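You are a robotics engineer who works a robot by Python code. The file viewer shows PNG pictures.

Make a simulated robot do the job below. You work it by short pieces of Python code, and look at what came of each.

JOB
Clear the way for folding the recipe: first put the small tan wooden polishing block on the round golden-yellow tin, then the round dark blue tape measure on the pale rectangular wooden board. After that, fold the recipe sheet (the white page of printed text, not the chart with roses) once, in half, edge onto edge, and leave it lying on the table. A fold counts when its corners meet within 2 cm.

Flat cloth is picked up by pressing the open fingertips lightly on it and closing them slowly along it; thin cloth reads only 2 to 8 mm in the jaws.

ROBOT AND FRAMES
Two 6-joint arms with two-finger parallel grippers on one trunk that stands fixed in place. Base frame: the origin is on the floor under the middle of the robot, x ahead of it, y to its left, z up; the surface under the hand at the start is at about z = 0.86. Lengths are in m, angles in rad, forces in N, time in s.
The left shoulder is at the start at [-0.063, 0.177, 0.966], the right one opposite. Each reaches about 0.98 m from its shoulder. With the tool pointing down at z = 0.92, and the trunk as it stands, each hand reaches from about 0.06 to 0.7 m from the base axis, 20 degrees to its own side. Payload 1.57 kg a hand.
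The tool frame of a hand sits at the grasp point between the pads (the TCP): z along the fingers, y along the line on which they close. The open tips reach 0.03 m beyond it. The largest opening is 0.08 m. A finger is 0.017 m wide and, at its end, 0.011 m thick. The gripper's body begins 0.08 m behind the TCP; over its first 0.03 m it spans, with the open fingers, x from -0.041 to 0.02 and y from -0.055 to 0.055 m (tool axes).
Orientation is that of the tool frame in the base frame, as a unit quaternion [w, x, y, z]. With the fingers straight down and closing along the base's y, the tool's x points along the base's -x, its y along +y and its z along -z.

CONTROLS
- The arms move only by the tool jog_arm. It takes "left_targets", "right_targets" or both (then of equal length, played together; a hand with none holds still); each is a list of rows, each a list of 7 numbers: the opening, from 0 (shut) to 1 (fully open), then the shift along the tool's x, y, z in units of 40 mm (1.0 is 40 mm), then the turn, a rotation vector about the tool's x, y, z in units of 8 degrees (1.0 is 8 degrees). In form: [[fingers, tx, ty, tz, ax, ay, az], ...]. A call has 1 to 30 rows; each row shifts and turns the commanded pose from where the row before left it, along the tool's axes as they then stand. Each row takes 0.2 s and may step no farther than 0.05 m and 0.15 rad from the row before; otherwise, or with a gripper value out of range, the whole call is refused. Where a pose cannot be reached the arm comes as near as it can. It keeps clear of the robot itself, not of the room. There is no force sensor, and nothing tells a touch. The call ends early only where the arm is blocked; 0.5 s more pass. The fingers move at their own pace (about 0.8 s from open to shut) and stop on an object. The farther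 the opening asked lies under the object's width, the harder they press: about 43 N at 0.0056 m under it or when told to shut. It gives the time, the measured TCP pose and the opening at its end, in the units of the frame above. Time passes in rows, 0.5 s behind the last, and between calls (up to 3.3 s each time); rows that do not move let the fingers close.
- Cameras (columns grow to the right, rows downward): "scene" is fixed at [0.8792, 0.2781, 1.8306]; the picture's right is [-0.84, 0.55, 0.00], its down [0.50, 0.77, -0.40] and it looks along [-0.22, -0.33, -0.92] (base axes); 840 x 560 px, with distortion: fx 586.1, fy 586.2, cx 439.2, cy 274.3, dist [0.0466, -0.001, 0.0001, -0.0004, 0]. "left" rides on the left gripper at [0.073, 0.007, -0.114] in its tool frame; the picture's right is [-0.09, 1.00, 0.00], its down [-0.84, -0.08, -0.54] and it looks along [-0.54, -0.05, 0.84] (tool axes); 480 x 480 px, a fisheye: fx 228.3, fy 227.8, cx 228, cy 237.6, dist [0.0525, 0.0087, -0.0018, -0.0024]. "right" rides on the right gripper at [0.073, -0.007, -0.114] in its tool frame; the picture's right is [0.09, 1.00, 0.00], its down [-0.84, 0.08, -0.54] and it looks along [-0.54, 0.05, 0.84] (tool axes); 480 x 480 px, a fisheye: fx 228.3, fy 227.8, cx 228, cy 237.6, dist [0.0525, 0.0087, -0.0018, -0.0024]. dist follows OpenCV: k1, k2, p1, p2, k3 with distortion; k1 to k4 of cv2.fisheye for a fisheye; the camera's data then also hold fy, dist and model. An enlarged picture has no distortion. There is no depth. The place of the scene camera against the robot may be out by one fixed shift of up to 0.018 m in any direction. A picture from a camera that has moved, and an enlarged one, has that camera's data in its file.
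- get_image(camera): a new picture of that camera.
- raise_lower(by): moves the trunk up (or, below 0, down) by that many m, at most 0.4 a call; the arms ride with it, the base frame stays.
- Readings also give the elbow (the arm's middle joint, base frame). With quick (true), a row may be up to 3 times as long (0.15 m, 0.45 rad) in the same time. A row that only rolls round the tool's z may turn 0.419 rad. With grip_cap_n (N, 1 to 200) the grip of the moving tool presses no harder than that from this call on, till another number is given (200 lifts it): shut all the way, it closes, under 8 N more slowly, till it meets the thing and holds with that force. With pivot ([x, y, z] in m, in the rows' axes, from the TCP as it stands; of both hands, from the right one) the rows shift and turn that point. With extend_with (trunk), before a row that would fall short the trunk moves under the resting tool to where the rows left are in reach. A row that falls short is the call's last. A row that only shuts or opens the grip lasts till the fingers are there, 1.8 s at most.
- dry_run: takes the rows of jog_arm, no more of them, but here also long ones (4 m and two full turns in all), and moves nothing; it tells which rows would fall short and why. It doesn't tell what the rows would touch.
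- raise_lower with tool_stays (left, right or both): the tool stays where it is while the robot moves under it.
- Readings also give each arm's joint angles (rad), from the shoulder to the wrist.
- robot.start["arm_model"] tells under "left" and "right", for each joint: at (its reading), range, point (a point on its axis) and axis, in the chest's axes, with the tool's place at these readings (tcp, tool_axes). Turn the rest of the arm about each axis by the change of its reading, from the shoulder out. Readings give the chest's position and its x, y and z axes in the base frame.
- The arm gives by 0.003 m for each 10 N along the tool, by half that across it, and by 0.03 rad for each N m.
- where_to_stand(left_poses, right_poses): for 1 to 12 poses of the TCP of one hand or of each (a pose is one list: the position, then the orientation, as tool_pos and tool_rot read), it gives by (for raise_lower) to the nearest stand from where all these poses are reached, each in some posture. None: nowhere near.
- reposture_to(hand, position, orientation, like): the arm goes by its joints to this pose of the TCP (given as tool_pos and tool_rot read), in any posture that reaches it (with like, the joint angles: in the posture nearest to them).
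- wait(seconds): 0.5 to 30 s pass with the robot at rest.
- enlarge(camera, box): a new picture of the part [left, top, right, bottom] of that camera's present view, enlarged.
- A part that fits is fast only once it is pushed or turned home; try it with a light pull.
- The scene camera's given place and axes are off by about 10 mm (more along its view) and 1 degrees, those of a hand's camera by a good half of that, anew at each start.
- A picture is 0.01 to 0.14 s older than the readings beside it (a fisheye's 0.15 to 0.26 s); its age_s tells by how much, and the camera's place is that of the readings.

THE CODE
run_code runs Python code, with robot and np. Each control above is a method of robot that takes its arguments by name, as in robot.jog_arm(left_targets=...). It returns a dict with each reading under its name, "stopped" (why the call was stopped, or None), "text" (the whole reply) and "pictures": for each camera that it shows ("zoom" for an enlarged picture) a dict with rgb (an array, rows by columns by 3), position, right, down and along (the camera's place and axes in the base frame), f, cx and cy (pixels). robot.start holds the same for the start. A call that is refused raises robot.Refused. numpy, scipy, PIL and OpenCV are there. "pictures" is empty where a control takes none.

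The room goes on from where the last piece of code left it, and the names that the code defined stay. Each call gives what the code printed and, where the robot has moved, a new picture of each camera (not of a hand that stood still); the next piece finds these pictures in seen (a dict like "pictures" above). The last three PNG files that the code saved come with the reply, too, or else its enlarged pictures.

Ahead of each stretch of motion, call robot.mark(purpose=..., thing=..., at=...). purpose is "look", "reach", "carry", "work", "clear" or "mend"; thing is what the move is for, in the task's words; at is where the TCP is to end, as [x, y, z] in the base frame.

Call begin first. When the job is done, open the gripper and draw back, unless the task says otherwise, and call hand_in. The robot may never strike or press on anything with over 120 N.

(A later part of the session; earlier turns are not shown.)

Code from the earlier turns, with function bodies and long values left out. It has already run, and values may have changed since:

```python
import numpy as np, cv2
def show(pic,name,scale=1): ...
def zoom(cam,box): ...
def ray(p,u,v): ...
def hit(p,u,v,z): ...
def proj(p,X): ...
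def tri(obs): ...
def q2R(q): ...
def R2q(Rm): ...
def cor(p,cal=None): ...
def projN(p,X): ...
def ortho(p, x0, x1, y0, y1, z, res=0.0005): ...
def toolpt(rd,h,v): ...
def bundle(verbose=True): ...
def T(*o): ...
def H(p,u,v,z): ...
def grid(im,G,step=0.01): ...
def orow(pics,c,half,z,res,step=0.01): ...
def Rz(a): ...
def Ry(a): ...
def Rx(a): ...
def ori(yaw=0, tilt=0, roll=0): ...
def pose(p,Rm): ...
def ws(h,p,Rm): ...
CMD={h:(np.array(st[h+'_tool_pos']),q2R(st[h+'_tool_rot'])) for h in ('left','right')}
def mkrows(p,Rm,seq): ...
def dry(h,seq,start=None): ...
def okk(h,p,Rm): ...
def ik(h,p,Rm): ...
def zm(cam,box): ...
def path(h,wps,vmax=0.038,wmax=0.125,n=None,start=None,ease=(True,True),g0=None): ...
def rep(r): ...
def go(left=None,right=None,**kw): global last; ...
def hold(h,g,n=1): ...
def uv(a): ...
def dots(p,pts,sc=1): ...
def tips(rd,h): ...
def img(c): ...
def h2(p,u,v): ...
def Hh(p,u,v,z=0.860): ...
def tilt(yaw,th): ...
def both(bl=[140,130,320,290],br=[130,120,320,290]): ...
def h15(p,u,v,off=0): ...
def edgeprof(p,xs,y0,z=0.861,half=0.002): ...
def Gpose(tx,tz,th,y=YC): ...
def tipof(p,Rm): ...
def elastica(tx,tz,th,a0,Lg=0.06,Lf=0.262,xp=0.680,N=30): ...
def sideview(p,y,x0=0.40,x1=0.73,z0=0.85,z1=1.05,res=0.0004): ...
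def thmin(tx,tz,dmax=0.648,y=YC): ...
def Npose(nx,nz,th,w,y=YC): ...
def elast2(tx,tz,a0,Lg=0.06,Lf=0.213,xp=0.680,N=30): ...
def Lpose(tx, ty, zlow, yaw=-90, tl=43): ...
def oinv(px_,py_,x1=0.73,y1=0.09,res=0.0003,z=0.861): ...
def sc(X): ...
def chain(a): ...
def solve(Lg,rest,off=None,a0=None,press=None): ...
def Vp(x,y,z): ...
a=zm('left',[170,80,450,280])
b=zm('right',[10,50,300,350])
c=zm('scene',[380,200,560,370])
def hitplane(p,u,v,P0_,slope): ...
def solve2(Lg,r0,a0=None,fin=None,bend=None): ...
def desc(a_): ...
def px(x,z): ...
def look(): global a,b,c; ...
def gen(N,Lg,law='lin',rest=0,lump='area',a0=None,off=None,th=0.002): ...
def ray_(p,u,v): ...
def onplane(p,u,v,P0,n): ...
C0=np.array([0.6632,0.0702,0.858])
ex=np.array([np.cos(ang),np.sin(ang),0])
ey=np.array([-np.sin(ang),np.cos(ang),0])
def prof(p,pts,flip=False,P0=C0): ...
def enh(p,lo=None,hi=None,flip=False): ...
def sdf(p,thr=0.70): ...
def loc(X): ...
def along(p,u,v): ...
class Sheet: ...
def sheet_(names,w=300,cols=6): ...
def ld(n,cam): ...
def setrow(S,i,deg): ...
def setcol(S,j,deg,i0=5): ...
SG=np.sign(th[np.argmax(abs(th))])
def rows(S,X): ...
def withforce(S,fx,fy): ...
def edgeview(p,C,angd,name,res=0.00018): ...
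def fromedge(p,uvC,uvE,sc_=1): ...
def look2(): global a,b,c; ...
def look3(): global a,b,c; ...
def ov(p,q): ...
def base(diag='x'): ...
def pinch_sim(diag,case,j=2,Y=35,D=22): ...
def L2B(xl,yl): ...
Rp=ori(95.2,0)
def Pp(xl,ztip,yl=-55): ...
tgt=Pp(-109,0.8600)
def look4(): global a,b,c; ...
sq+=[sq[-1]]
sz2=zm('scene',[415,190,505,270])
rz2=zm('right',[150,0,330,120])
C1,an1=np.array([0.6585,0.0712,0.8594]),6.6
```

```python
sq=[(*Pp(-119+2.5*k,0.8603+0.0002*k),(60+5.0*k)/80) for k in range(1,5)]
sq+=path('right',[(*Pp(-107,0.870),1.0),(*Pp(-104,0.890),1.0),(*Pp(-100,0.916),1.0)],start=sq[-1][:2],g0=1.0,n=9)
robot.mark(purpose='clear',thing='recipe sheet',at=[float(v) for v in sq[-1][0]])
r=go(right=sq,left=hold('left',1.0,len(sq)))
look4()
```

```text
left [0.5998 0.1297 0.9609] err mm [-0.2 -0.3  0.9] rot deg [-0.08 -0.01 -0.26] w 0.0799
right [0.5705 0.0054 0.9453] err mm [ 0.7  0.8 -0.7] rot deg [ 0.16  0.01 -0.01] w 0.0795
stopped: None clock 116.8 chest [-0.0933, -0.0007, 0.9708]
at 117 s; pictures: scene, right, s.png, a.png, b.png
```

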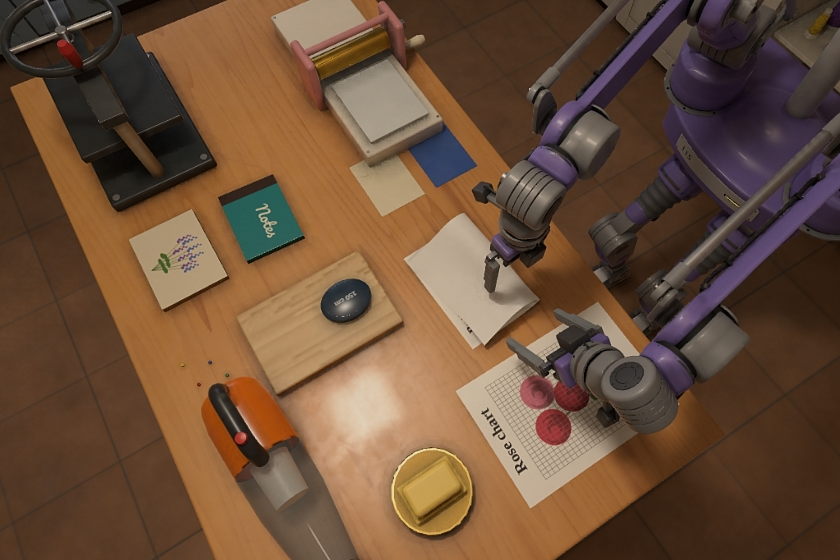

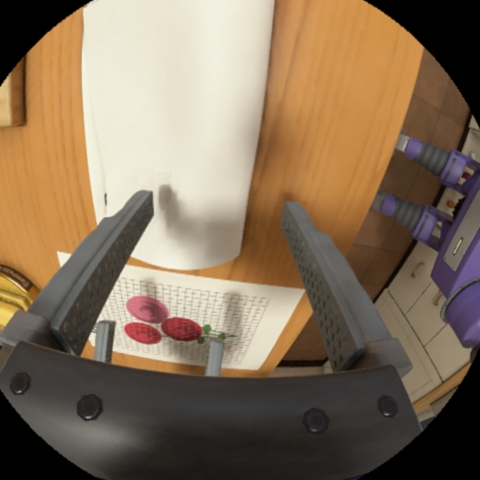

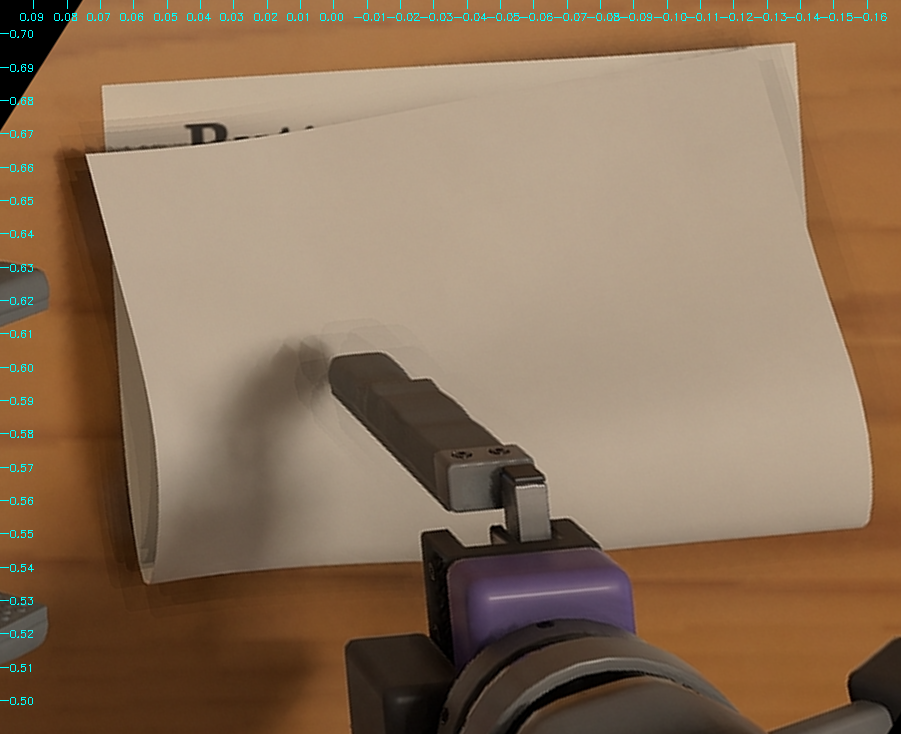

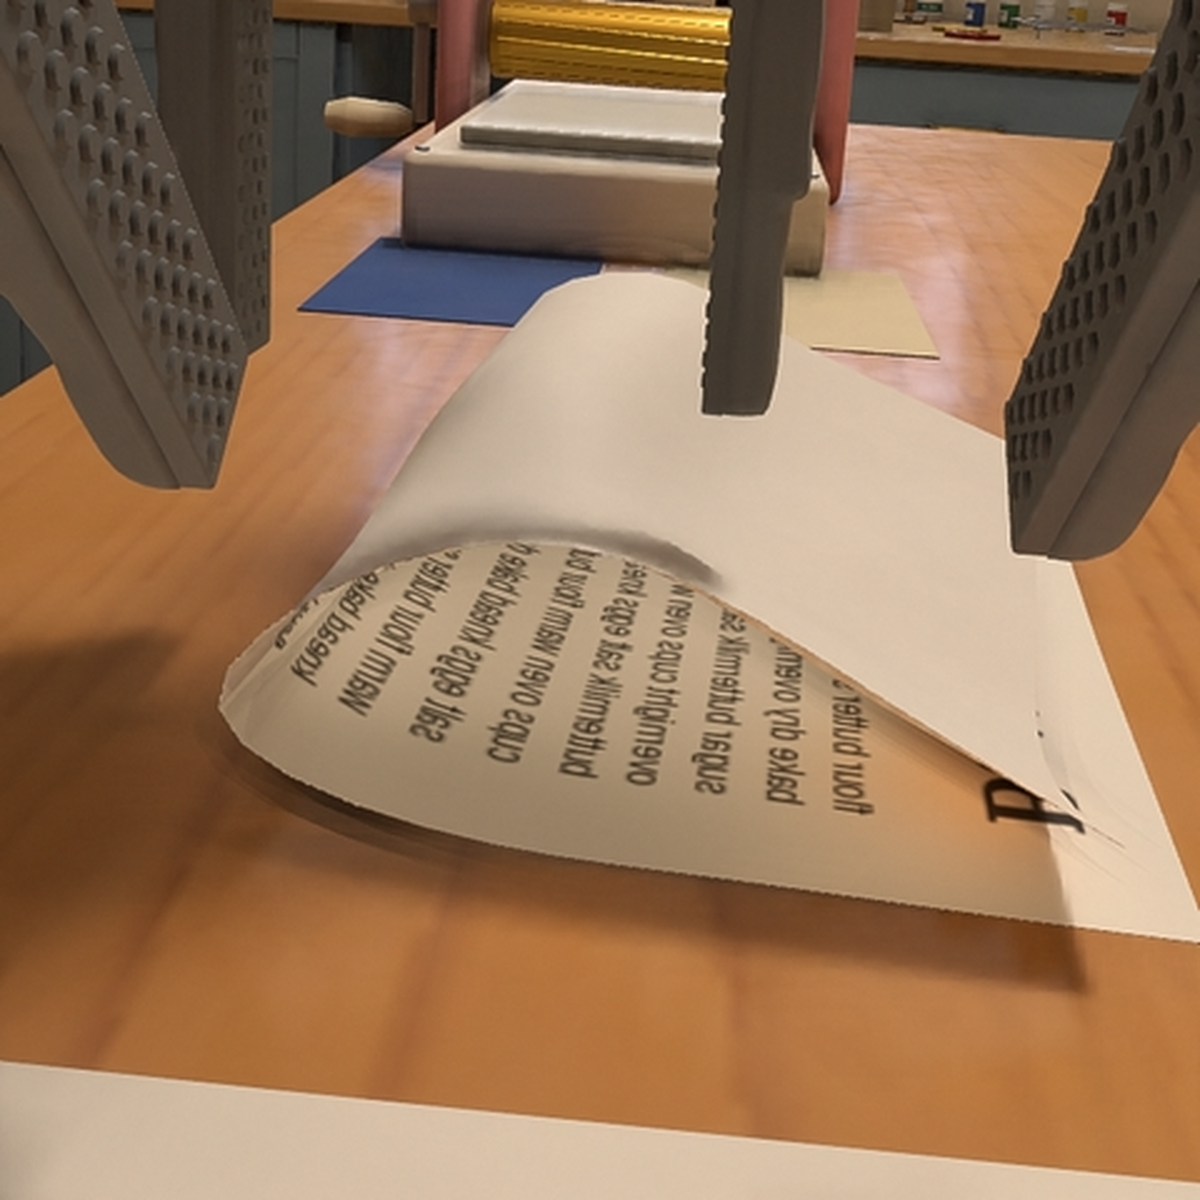

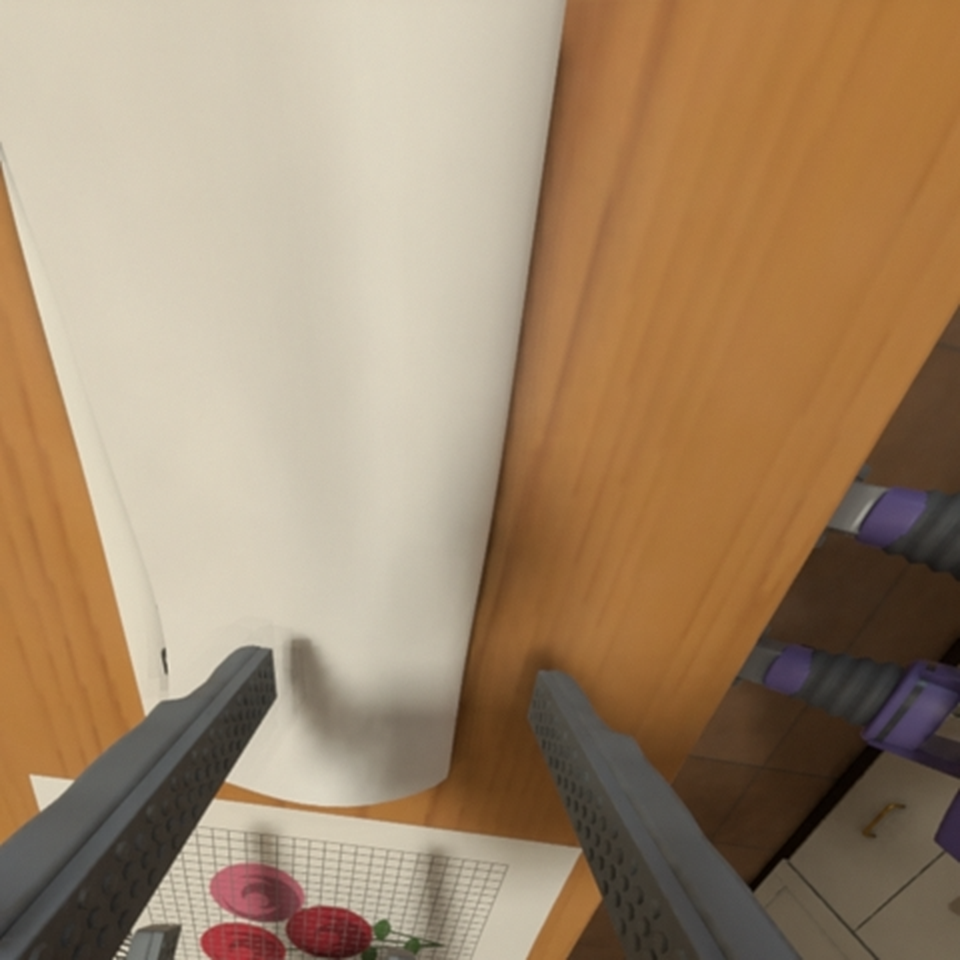

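```python
aL=zm('left',[165,130,335,265]);cS=zm('scene',[395,200,550,355]);bR=zm('right',[40,0,300,290]);st2=(aL,bR,cS)
show(aL,'a.png',2);show(grid(*ortho(cS,0.52,0.71,-0.17,0.10,0.861,0.00022)),'s.png');show(bR,'b.png',2)
```

```text
at 117 s; pictures: a.png, s.png, b.png
```

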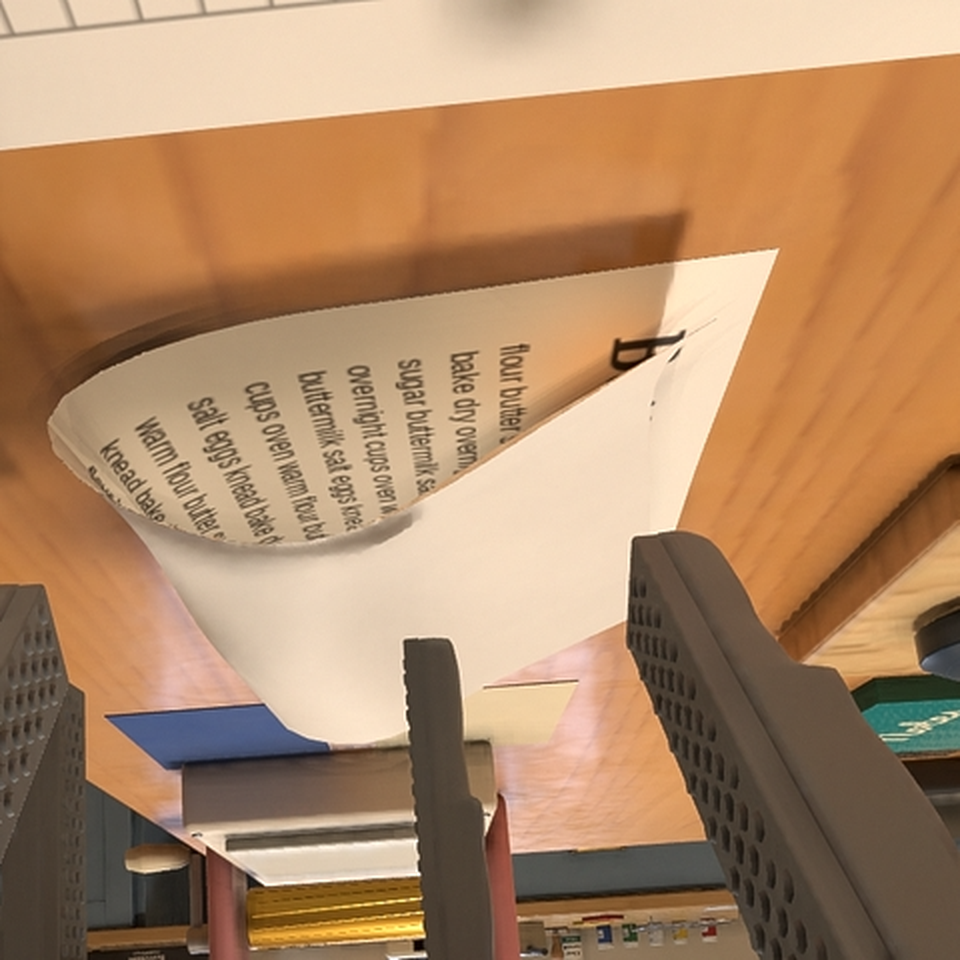

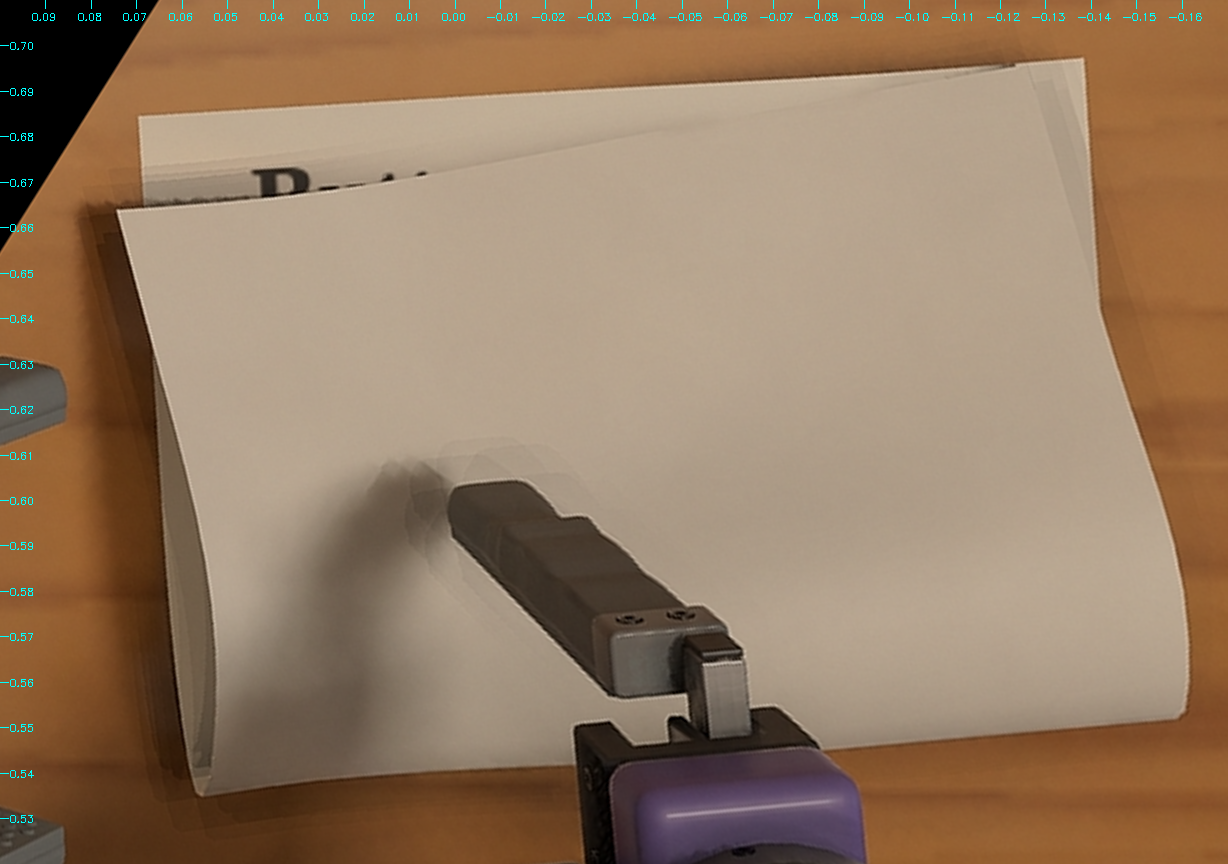

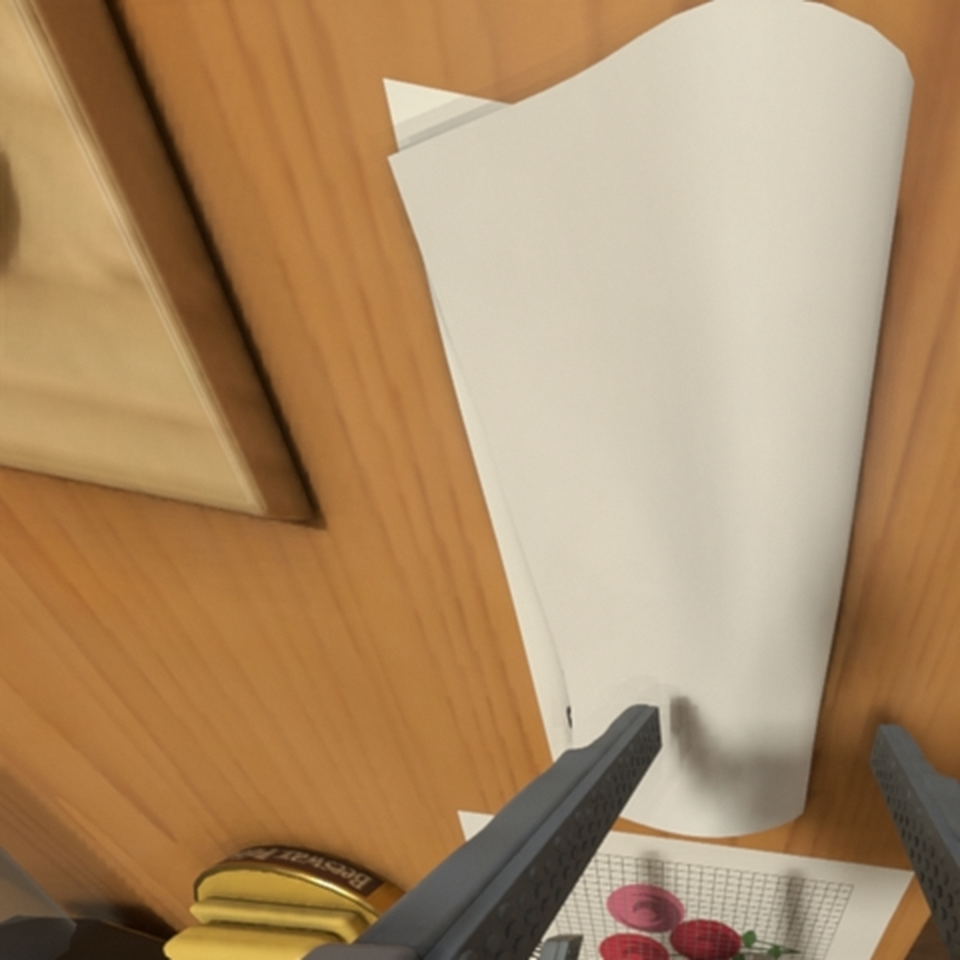

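```python
def oi(px,py,x1=0.71,y1=0.10,res=0.00022): return np.array([x1-py*res,y1-px*res,0.861])
def scp(p,X): return (p,*projN(cor(p),X))
Bx=T(scp(cS,oi(117,210)),h2(aL,716,319));Cx=T(scp(cS,oi(139,117)),h2(aL,779,248))
Ax=T(scp(cS,oi(1017,66)),h2(bR,388,157));Dx=T(scp(cS,oi(1083,58)),h2(bR,384,78))
print(Bx,Cx,Ax,Dx);print((Bx[0]-Cx[0])*1000,(Ax[0]-Dx[0])*1000)
show(edgeview(aL,Cx[0],3.5,'state2'),'c.png',1.3)
```

```text
(array([0.6678, 0.0779, 0.8773]), [0.0003, 0.0003]) (array([0.6841, 0.0691, 0.8583]), [0.0004, 0.0004]) (array([ 0.6967, -0.1211,  0.8671]), [0.0001, 0.0001]) (array([ 0.6974, -0.1371,  0.8612]), [0.001, 0.001])
[-16.3081   8.7959  18.9838] [-0.7229 15.991   5.8955]
at 117 s; pictures: c.png
```

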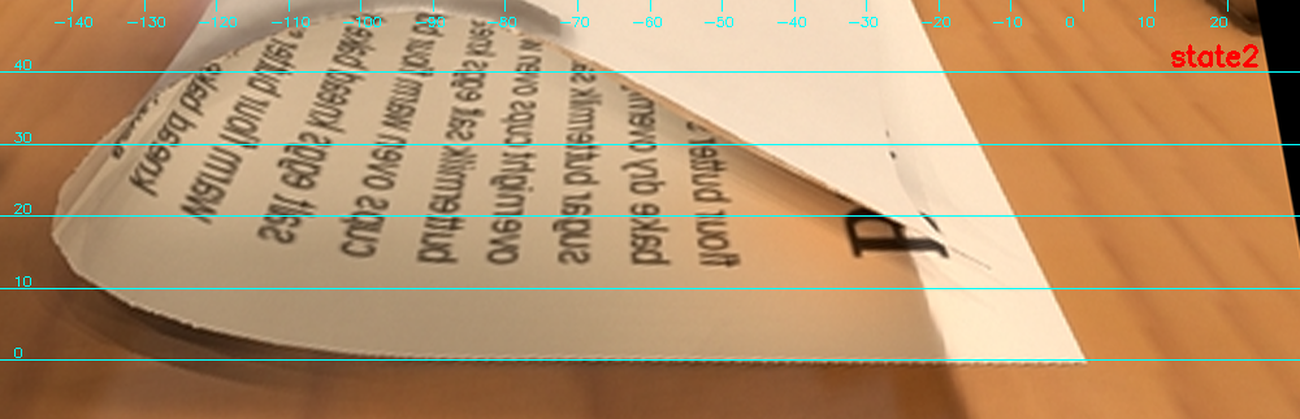

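```python
print('state1 rows [0 0 60 112 22 2 -2] B(19,-3,14) A(10,0,2)   state2 [0 0 39 106 45 10 -10] B(-16,9,19) A(-1,16,6)')
def setdiag(S,cells,deg):
    I=S.Hn[:,:2]//S.nj;J=S.Hn[:,:2]%S.nj
    for (i,j) in cells: S.th0[(I.min(1)==i)&(I.max(1)==i+1)&(J.min(1)==j)&(J.max(1)==j+1)]=np.radians(deg)*SG
for diag in ['a','b','x','y']:
  for c_,p4,cu in [(50,10,{1:-40}),(50,10,{1:-40,2:-30})]:
    for ini in ([0,0,60,112,20,3,0],[0,0,30,108,55,12,-8]):
        S_=Sheet(c=c_,ks=5000,diag=diag);setrow(S_,4,p4)
        for j,v in cu.items(): setcol(S_,j,v,4)
        X,E=S_.solve(S_.init(ini),2500);print(diag,cu,ini[2],rows(S_,X),round(E,2),end='');S_.rep(X)
```

```text
state1 rows [0 0 60 112 22 2 -2] B(19,-3,14) A(10,0,2)   state2 [0 0 39 106 45 10 -10] B(-16,9,19) A(-1,16,6)
a {1: -40} 60 [-0. -0. 19. 89. 56. 14.  1.] 42.35 B-C [  1.7 -38.5   1.1] A-D [-54.8 -30.3   1.1] front z [1. 0. 4. 2. 1. 1. 1.] H [42. 43. 44. 43. 42. 40. 39.]
a {1: -40} 30 [-0. -0. 19. 89. 56. 14.  1.] 42.35 B-C [  1.7 -38.5   1.1] A-D [-54.8 -30.3   1.1] front z [1. 0. 4. 2. 1. 1. 1.] H [42. 43. 44. 43. 42. 40. 39.]
a {1: -40, 2: -30} 60 [-0. -0. 19. 88. 58. 14.  1.] 43.59 B-C [  1.3 -39.9   1.1] A-D [-57.2 -31.2   1.1] front z [1. 0. 1. 4. 2. 1. 1.] H [42. 44. 44. 44. 42. 40. 39.]
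a {1: -40, 2: -30} 30 [-0. -0. 19. 88. 58. 14.  1.] 43.59 B-C [  1.3 -39.9   1.1] A-D [-57.2 -31.2   1.1] front z [1. 0. 1. 4. 2. 1. 1.] H [42. 44. 44. 44. 42. 40. 39.]
b {1: -40} 60 [-0. -0. 11. 74. 67. 23.  0.] 42.01 B-C [-78.4  35.    8. ] A-D [-9.6 47.6  0.9] front z [8. 1. 1. 1. 1. 1. 1.] H [41. 41. 41. 42. 44. 44. 43.]
b {1: -40} 30 [-0.  0. 24. 94. 52.  4. -4.] 42.25 B-C [-39.9  30.9   9.3] A-D [ 8.9 37.9  0.9] front z [9. 1. 1. 1. 1. 1. 1.] H [36. 39. 41. 42. 42. 41. 39.]
b {1: -40, 2: -30} 60 [-0. -0. 10. 71. 68. 24. -0.] 42.86 B-C [-81.5  36.5  11.3] A-D [-11.   49.9   0.9] front z [11.  4.  1.  1.  1.  1.  1.] H [41. 42. 41. 42. 45. 45. 44.]
b {1: -40, 2: -30} 30 [-0. -0. 10. 71. 68. 24. -0.] 42.86 B-C [-81.5  36.5  11.3] A-D [-11.   49.9   0.9] front z [11.  4.  1.  1.  1.  1.  1.] H [41. 42. 41. 42. 45. 45. 44.]
x {1: -40} 60 [ -0.  -1.  20. 108.  58.  11.  -1.] 45.4 B-C [-16.3  -1.2  10.2] A-D [-19.2   0.4   1. ] front z [10.  1.  3.  1.  1.  1.  1.] H [42. 42. 41. 41. 41. 40. 40.]
x {1: -40} 30 [ -0.  -1.  20. 108.  58.  11.  -1.] 45.4 B-C [-16.3  -1.2  10.2] A-D [-19.2   0.4   1. ] front z [10.  1.  3.  1.  1.  1.  1.] H [42. 42. 41. 41. 41. 40. 40.]
x {1: -40, 2: -30} 60 [ -0.  -1.  21. 108.  57.  11.  -2.] 46.69 B-C [-15.3  -1.6  10.9] A-D [-18.8   0.2   1. ] front z [11.  1.  1.  2.  1.  1.  1.] H [42. 42. 41. 41. 41. 40. 40.]
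x {1: -40, 2: -30} 30 [ -0.  -1.  21. 108.  57.  11.  -2.] 46.69 B-C [-15.3  -1.6  10.9] A-D [-18.8   0.2   1. ] front z [11.  1.  1.  2.  1.  1.  1.] H [42. 42. 41. 41. 41. 40. 40.]
y {1: -40} 60 [ -0.  -1.  17. 107.  59.  18.   1.] 45.98 B-C [-23.2   0.6   3.7] A-D [-22.4   0.8   1. ] front z [4. 1. 2. 1. 1. 1. 1.] H [42. 41. 41. 41. 41. 41. 41.]
y {1: -40} 30 [ -0.  -1.  17. 107.  59.  18.   1.] 45.98 B-C [-23.2   0.6   3.7] A-D [-22.4   0.8   1. ] front z [4. 1. 2. 1. 1. 1. 1.] H [42. 41. 41. 41. 41. 41. 41.]
y {1: -40, 2: -30} 60 [ -0.  -1.  20. 108.  57.  13.   1.] 47.1 B-C [-19.4   0.2   3.9] A-D [-19.6   0.4   1. ] front z [4. 1. 1. 2. 1. 1. 1.] H [42. 41. 42. 41. 41. 41. 42.]
y {1: -40, 2: -30} 30 [ -0.  -1.  20. 108.  57.  13.   1.] 47.1 B-C [-19.4   0.2   3.9] A-D [-19.6   0.4   1. ] front z [4. 1. 1. 2. 1. 1. 1.] H [42. 41. 42. 41. 41. 41. 42.]
at 117 s; pictures: none, as the robot has not moved
```

```python
r=robot.wait(seconds=4);print(r['clock'])
aL2=zm('left',[165,130,335,265]);cS2=zm('scene',[395,200,550,355])
show(ov(aL,aL2),'a.png',2);show(ov(cS,cS2),'b.png',1.6)
z=zm('left',[255,150,320,215]);show(np.asarray(z['rgb'])[::-1],'c.png',2)
```

```text
120.8
at 121 s; pictures: scene, a.png, b.png, c.png
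```

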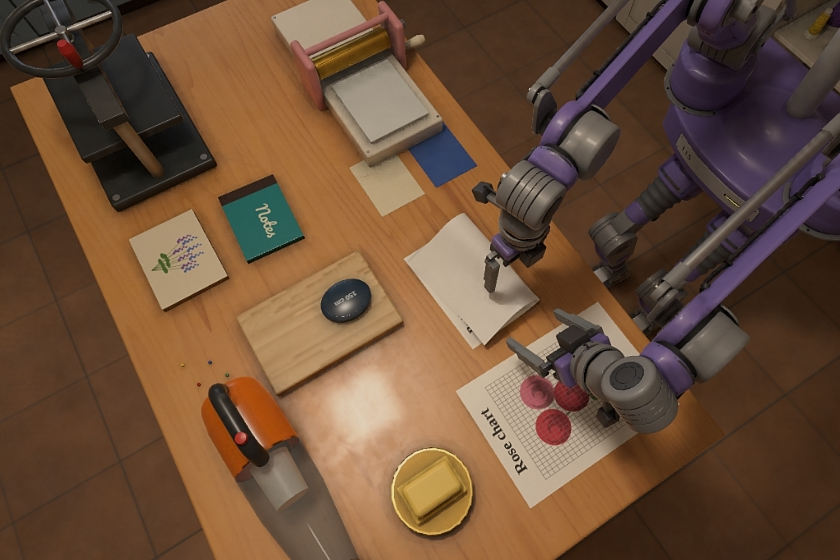

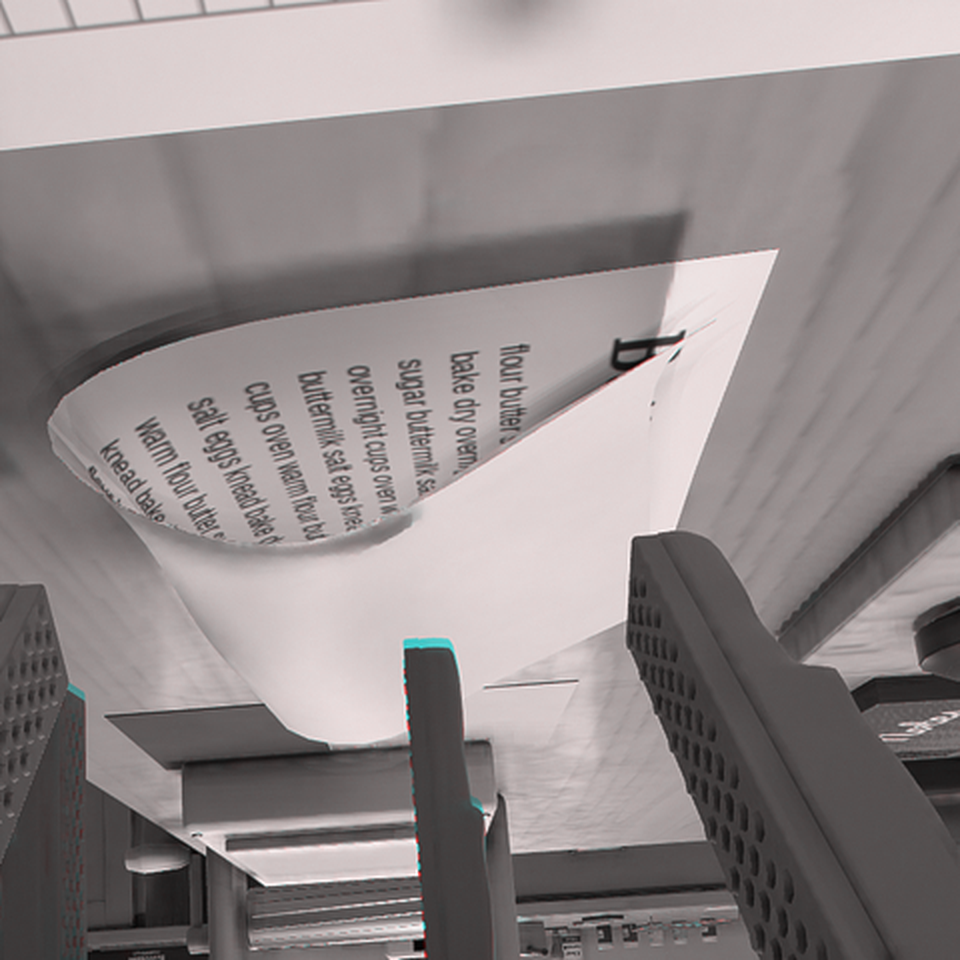

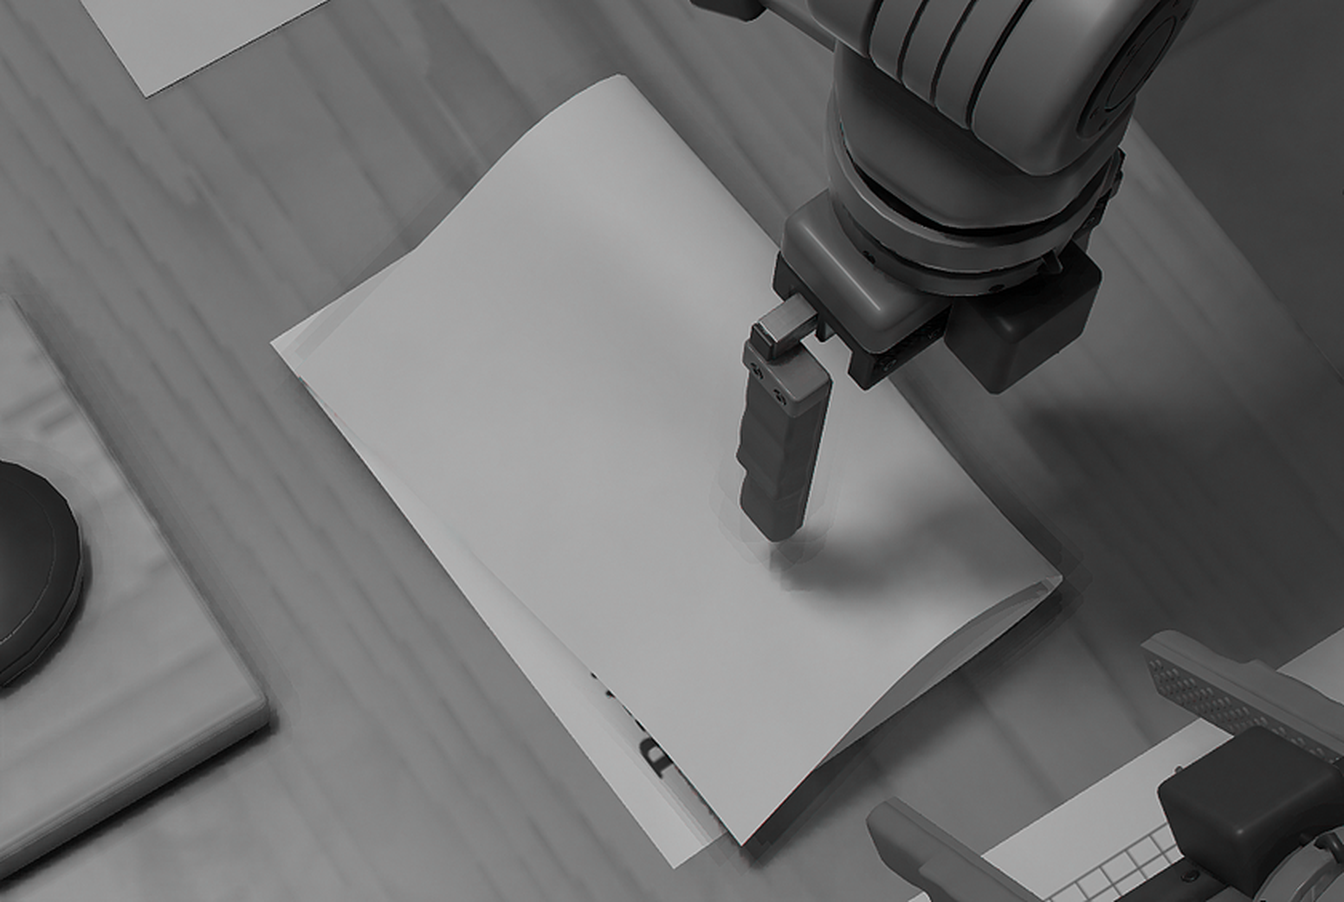

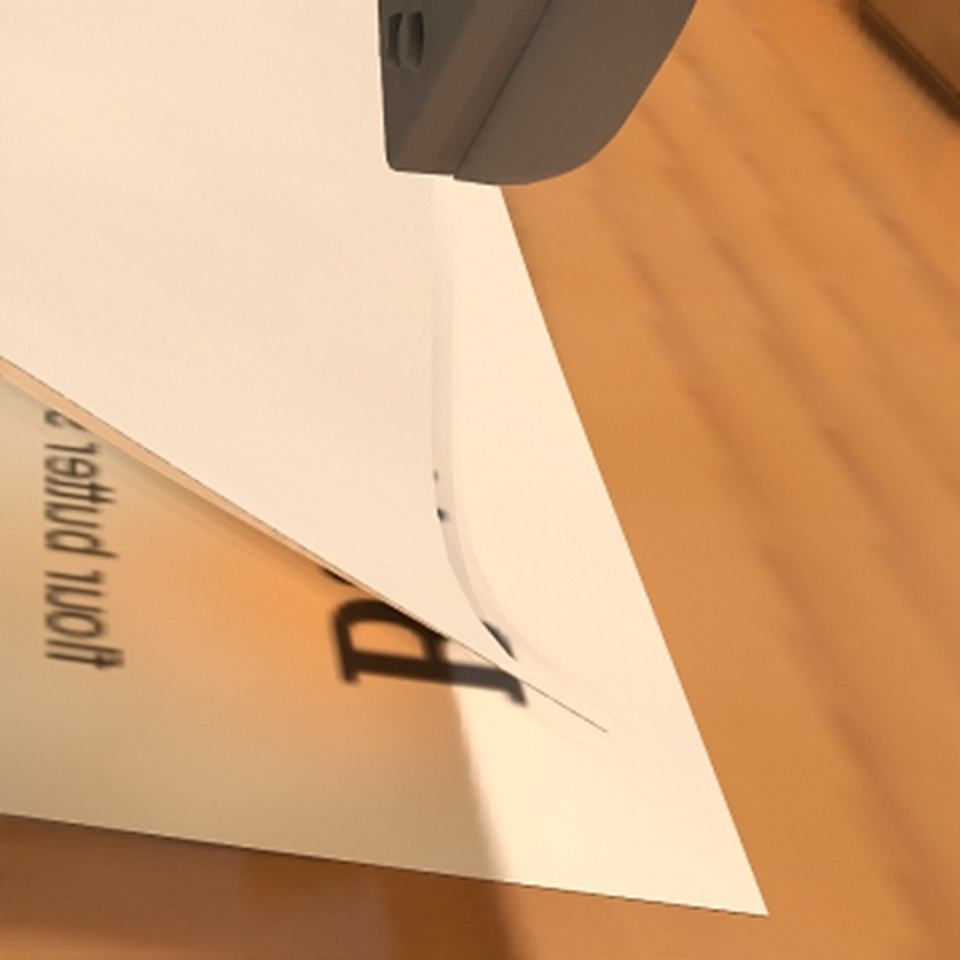

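```python
def setframe(C,angd):
    global C0,ex,ey,Rp
    C0=np.array([C[0],C[1],0.859]);an=np.radians(angd);ex=np.array([np.cos(an),np.sin(an),0]);ey=np.array([-np.sin(an),np.cos(an),0])
setframe((0.6843,0.0693),3.5)
print(loc(CMD['right'][0]))
tgt=Pp(-111,0.8640,-63)
sq=path('right',[(*Pp(-117.5,0.900,-57.5),1.0),(*Pp(-113.5,0.880,-60.5),1.0),(*tgt,1.0)],n=11)
robot.mark(purpose='mend',thing='recipe sheet',at=[float(v) for v in tgt[0]])
r=go(right=sq,left=hold('left',1.0,len(sq)))
def look4():
    global a,b,c
    a=zm('left',[160,130,335,265]);b=zm('right',[40,0,320,290]);c=zm('scene',[390,195,570,360])
    show(grid(*ortho(c,0.50,0.72,-0.17,0.10,0.861,0.00025)),'s.png');show(a,'a.png',2);show(b,'b.png',2)
look4()
```

```text
[-118.1996  -57.6329   85.    ]
left [0.5998 0.1297 0.9608] err mm [-0.2 -0.3  0.8] rot deg [-0.08 -0.01 -0.26] w 0.0799
right [0.5779 0.0015 0.8941] err mm [0.5 1.9 0.1] rot deg [ 0.16  0.01 -0.01] w 0.0795
stopped: None clock 123.2 chest [-0.0933, -0.0007, 0.9708]
at 123 s; pictures: scene, right, s.png, a.png, b.png
```

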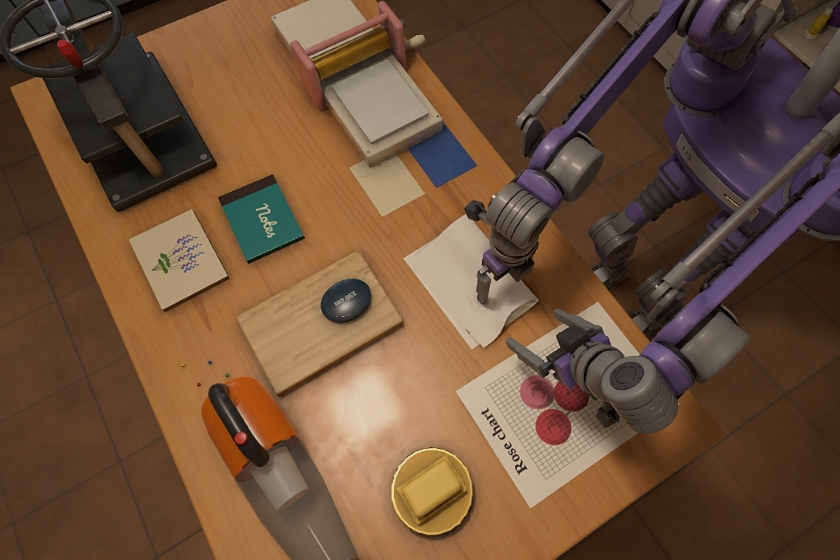

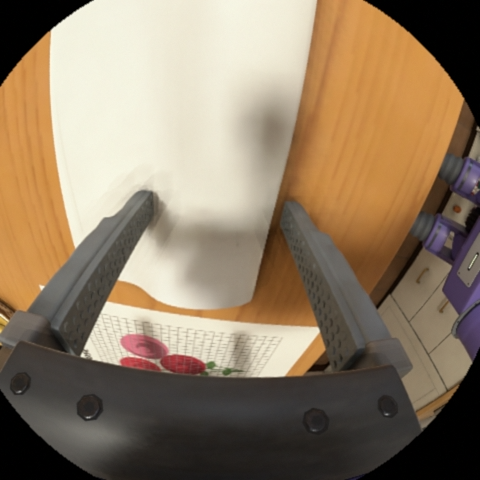

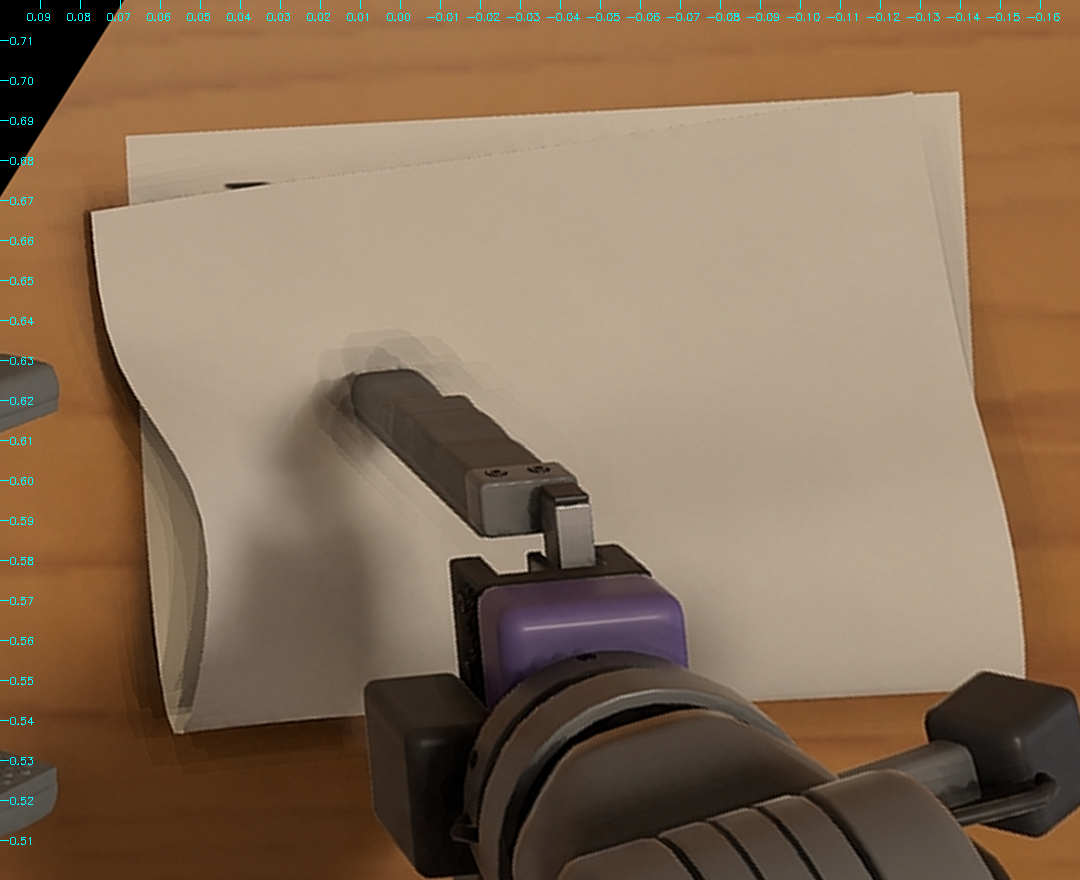

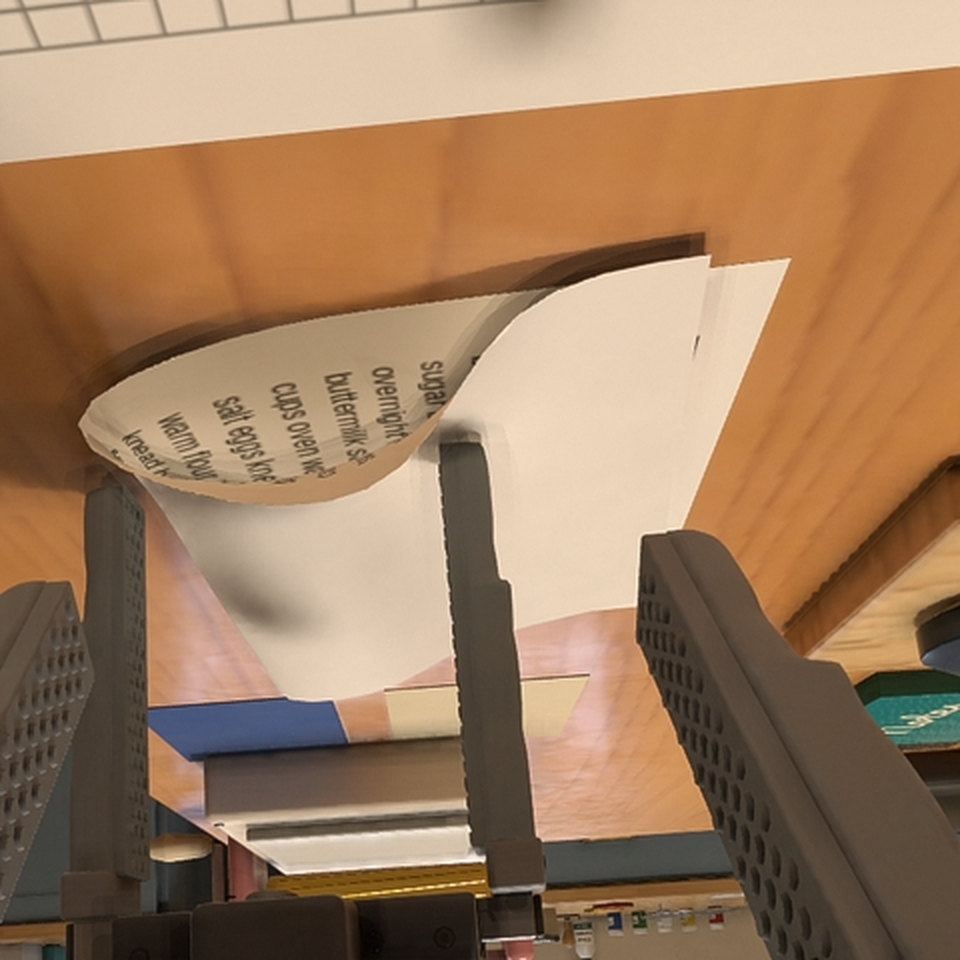

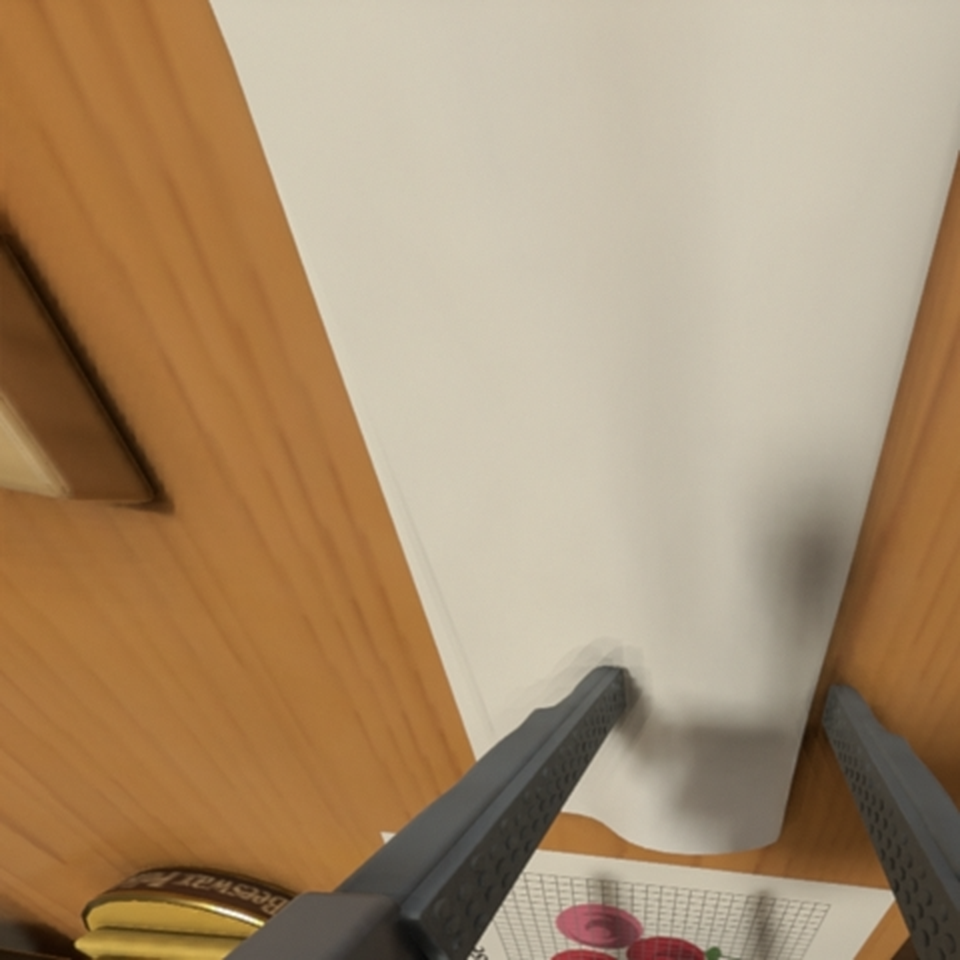

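```python
prs=(a,b,c)
tgt=Pp(-99.5,0.8660,-71.5)
sq=path('right',[(*Pp(-108,0.8655,-65),1.0),(*tgt,1.0)],n=8)
robot.mark(purpose='mend',thing='recipe sheet',at=[float(v) for v in tgt[0]])
r=go(right=sq,left=hold('left',1.0,len(sq)))
look4()
```

```text
left [0.5998 0.1297 0.9609] err mm [-0.2 -0.3  0.9] rot deg [-0.08 -0.01 -0.26] w 0.0799
right [ 0.5894 -0.0081  0.8954] err mm [ 0.   0.  -0.6] rot deg [ 0.16  0.01 -0.01] w 0.0795
stopped: None clock 125.3 chest [-0.0933, -0.0007, 0.9708]
at 125 s; pictures: scene, right, s.png, a.png, b.png
```

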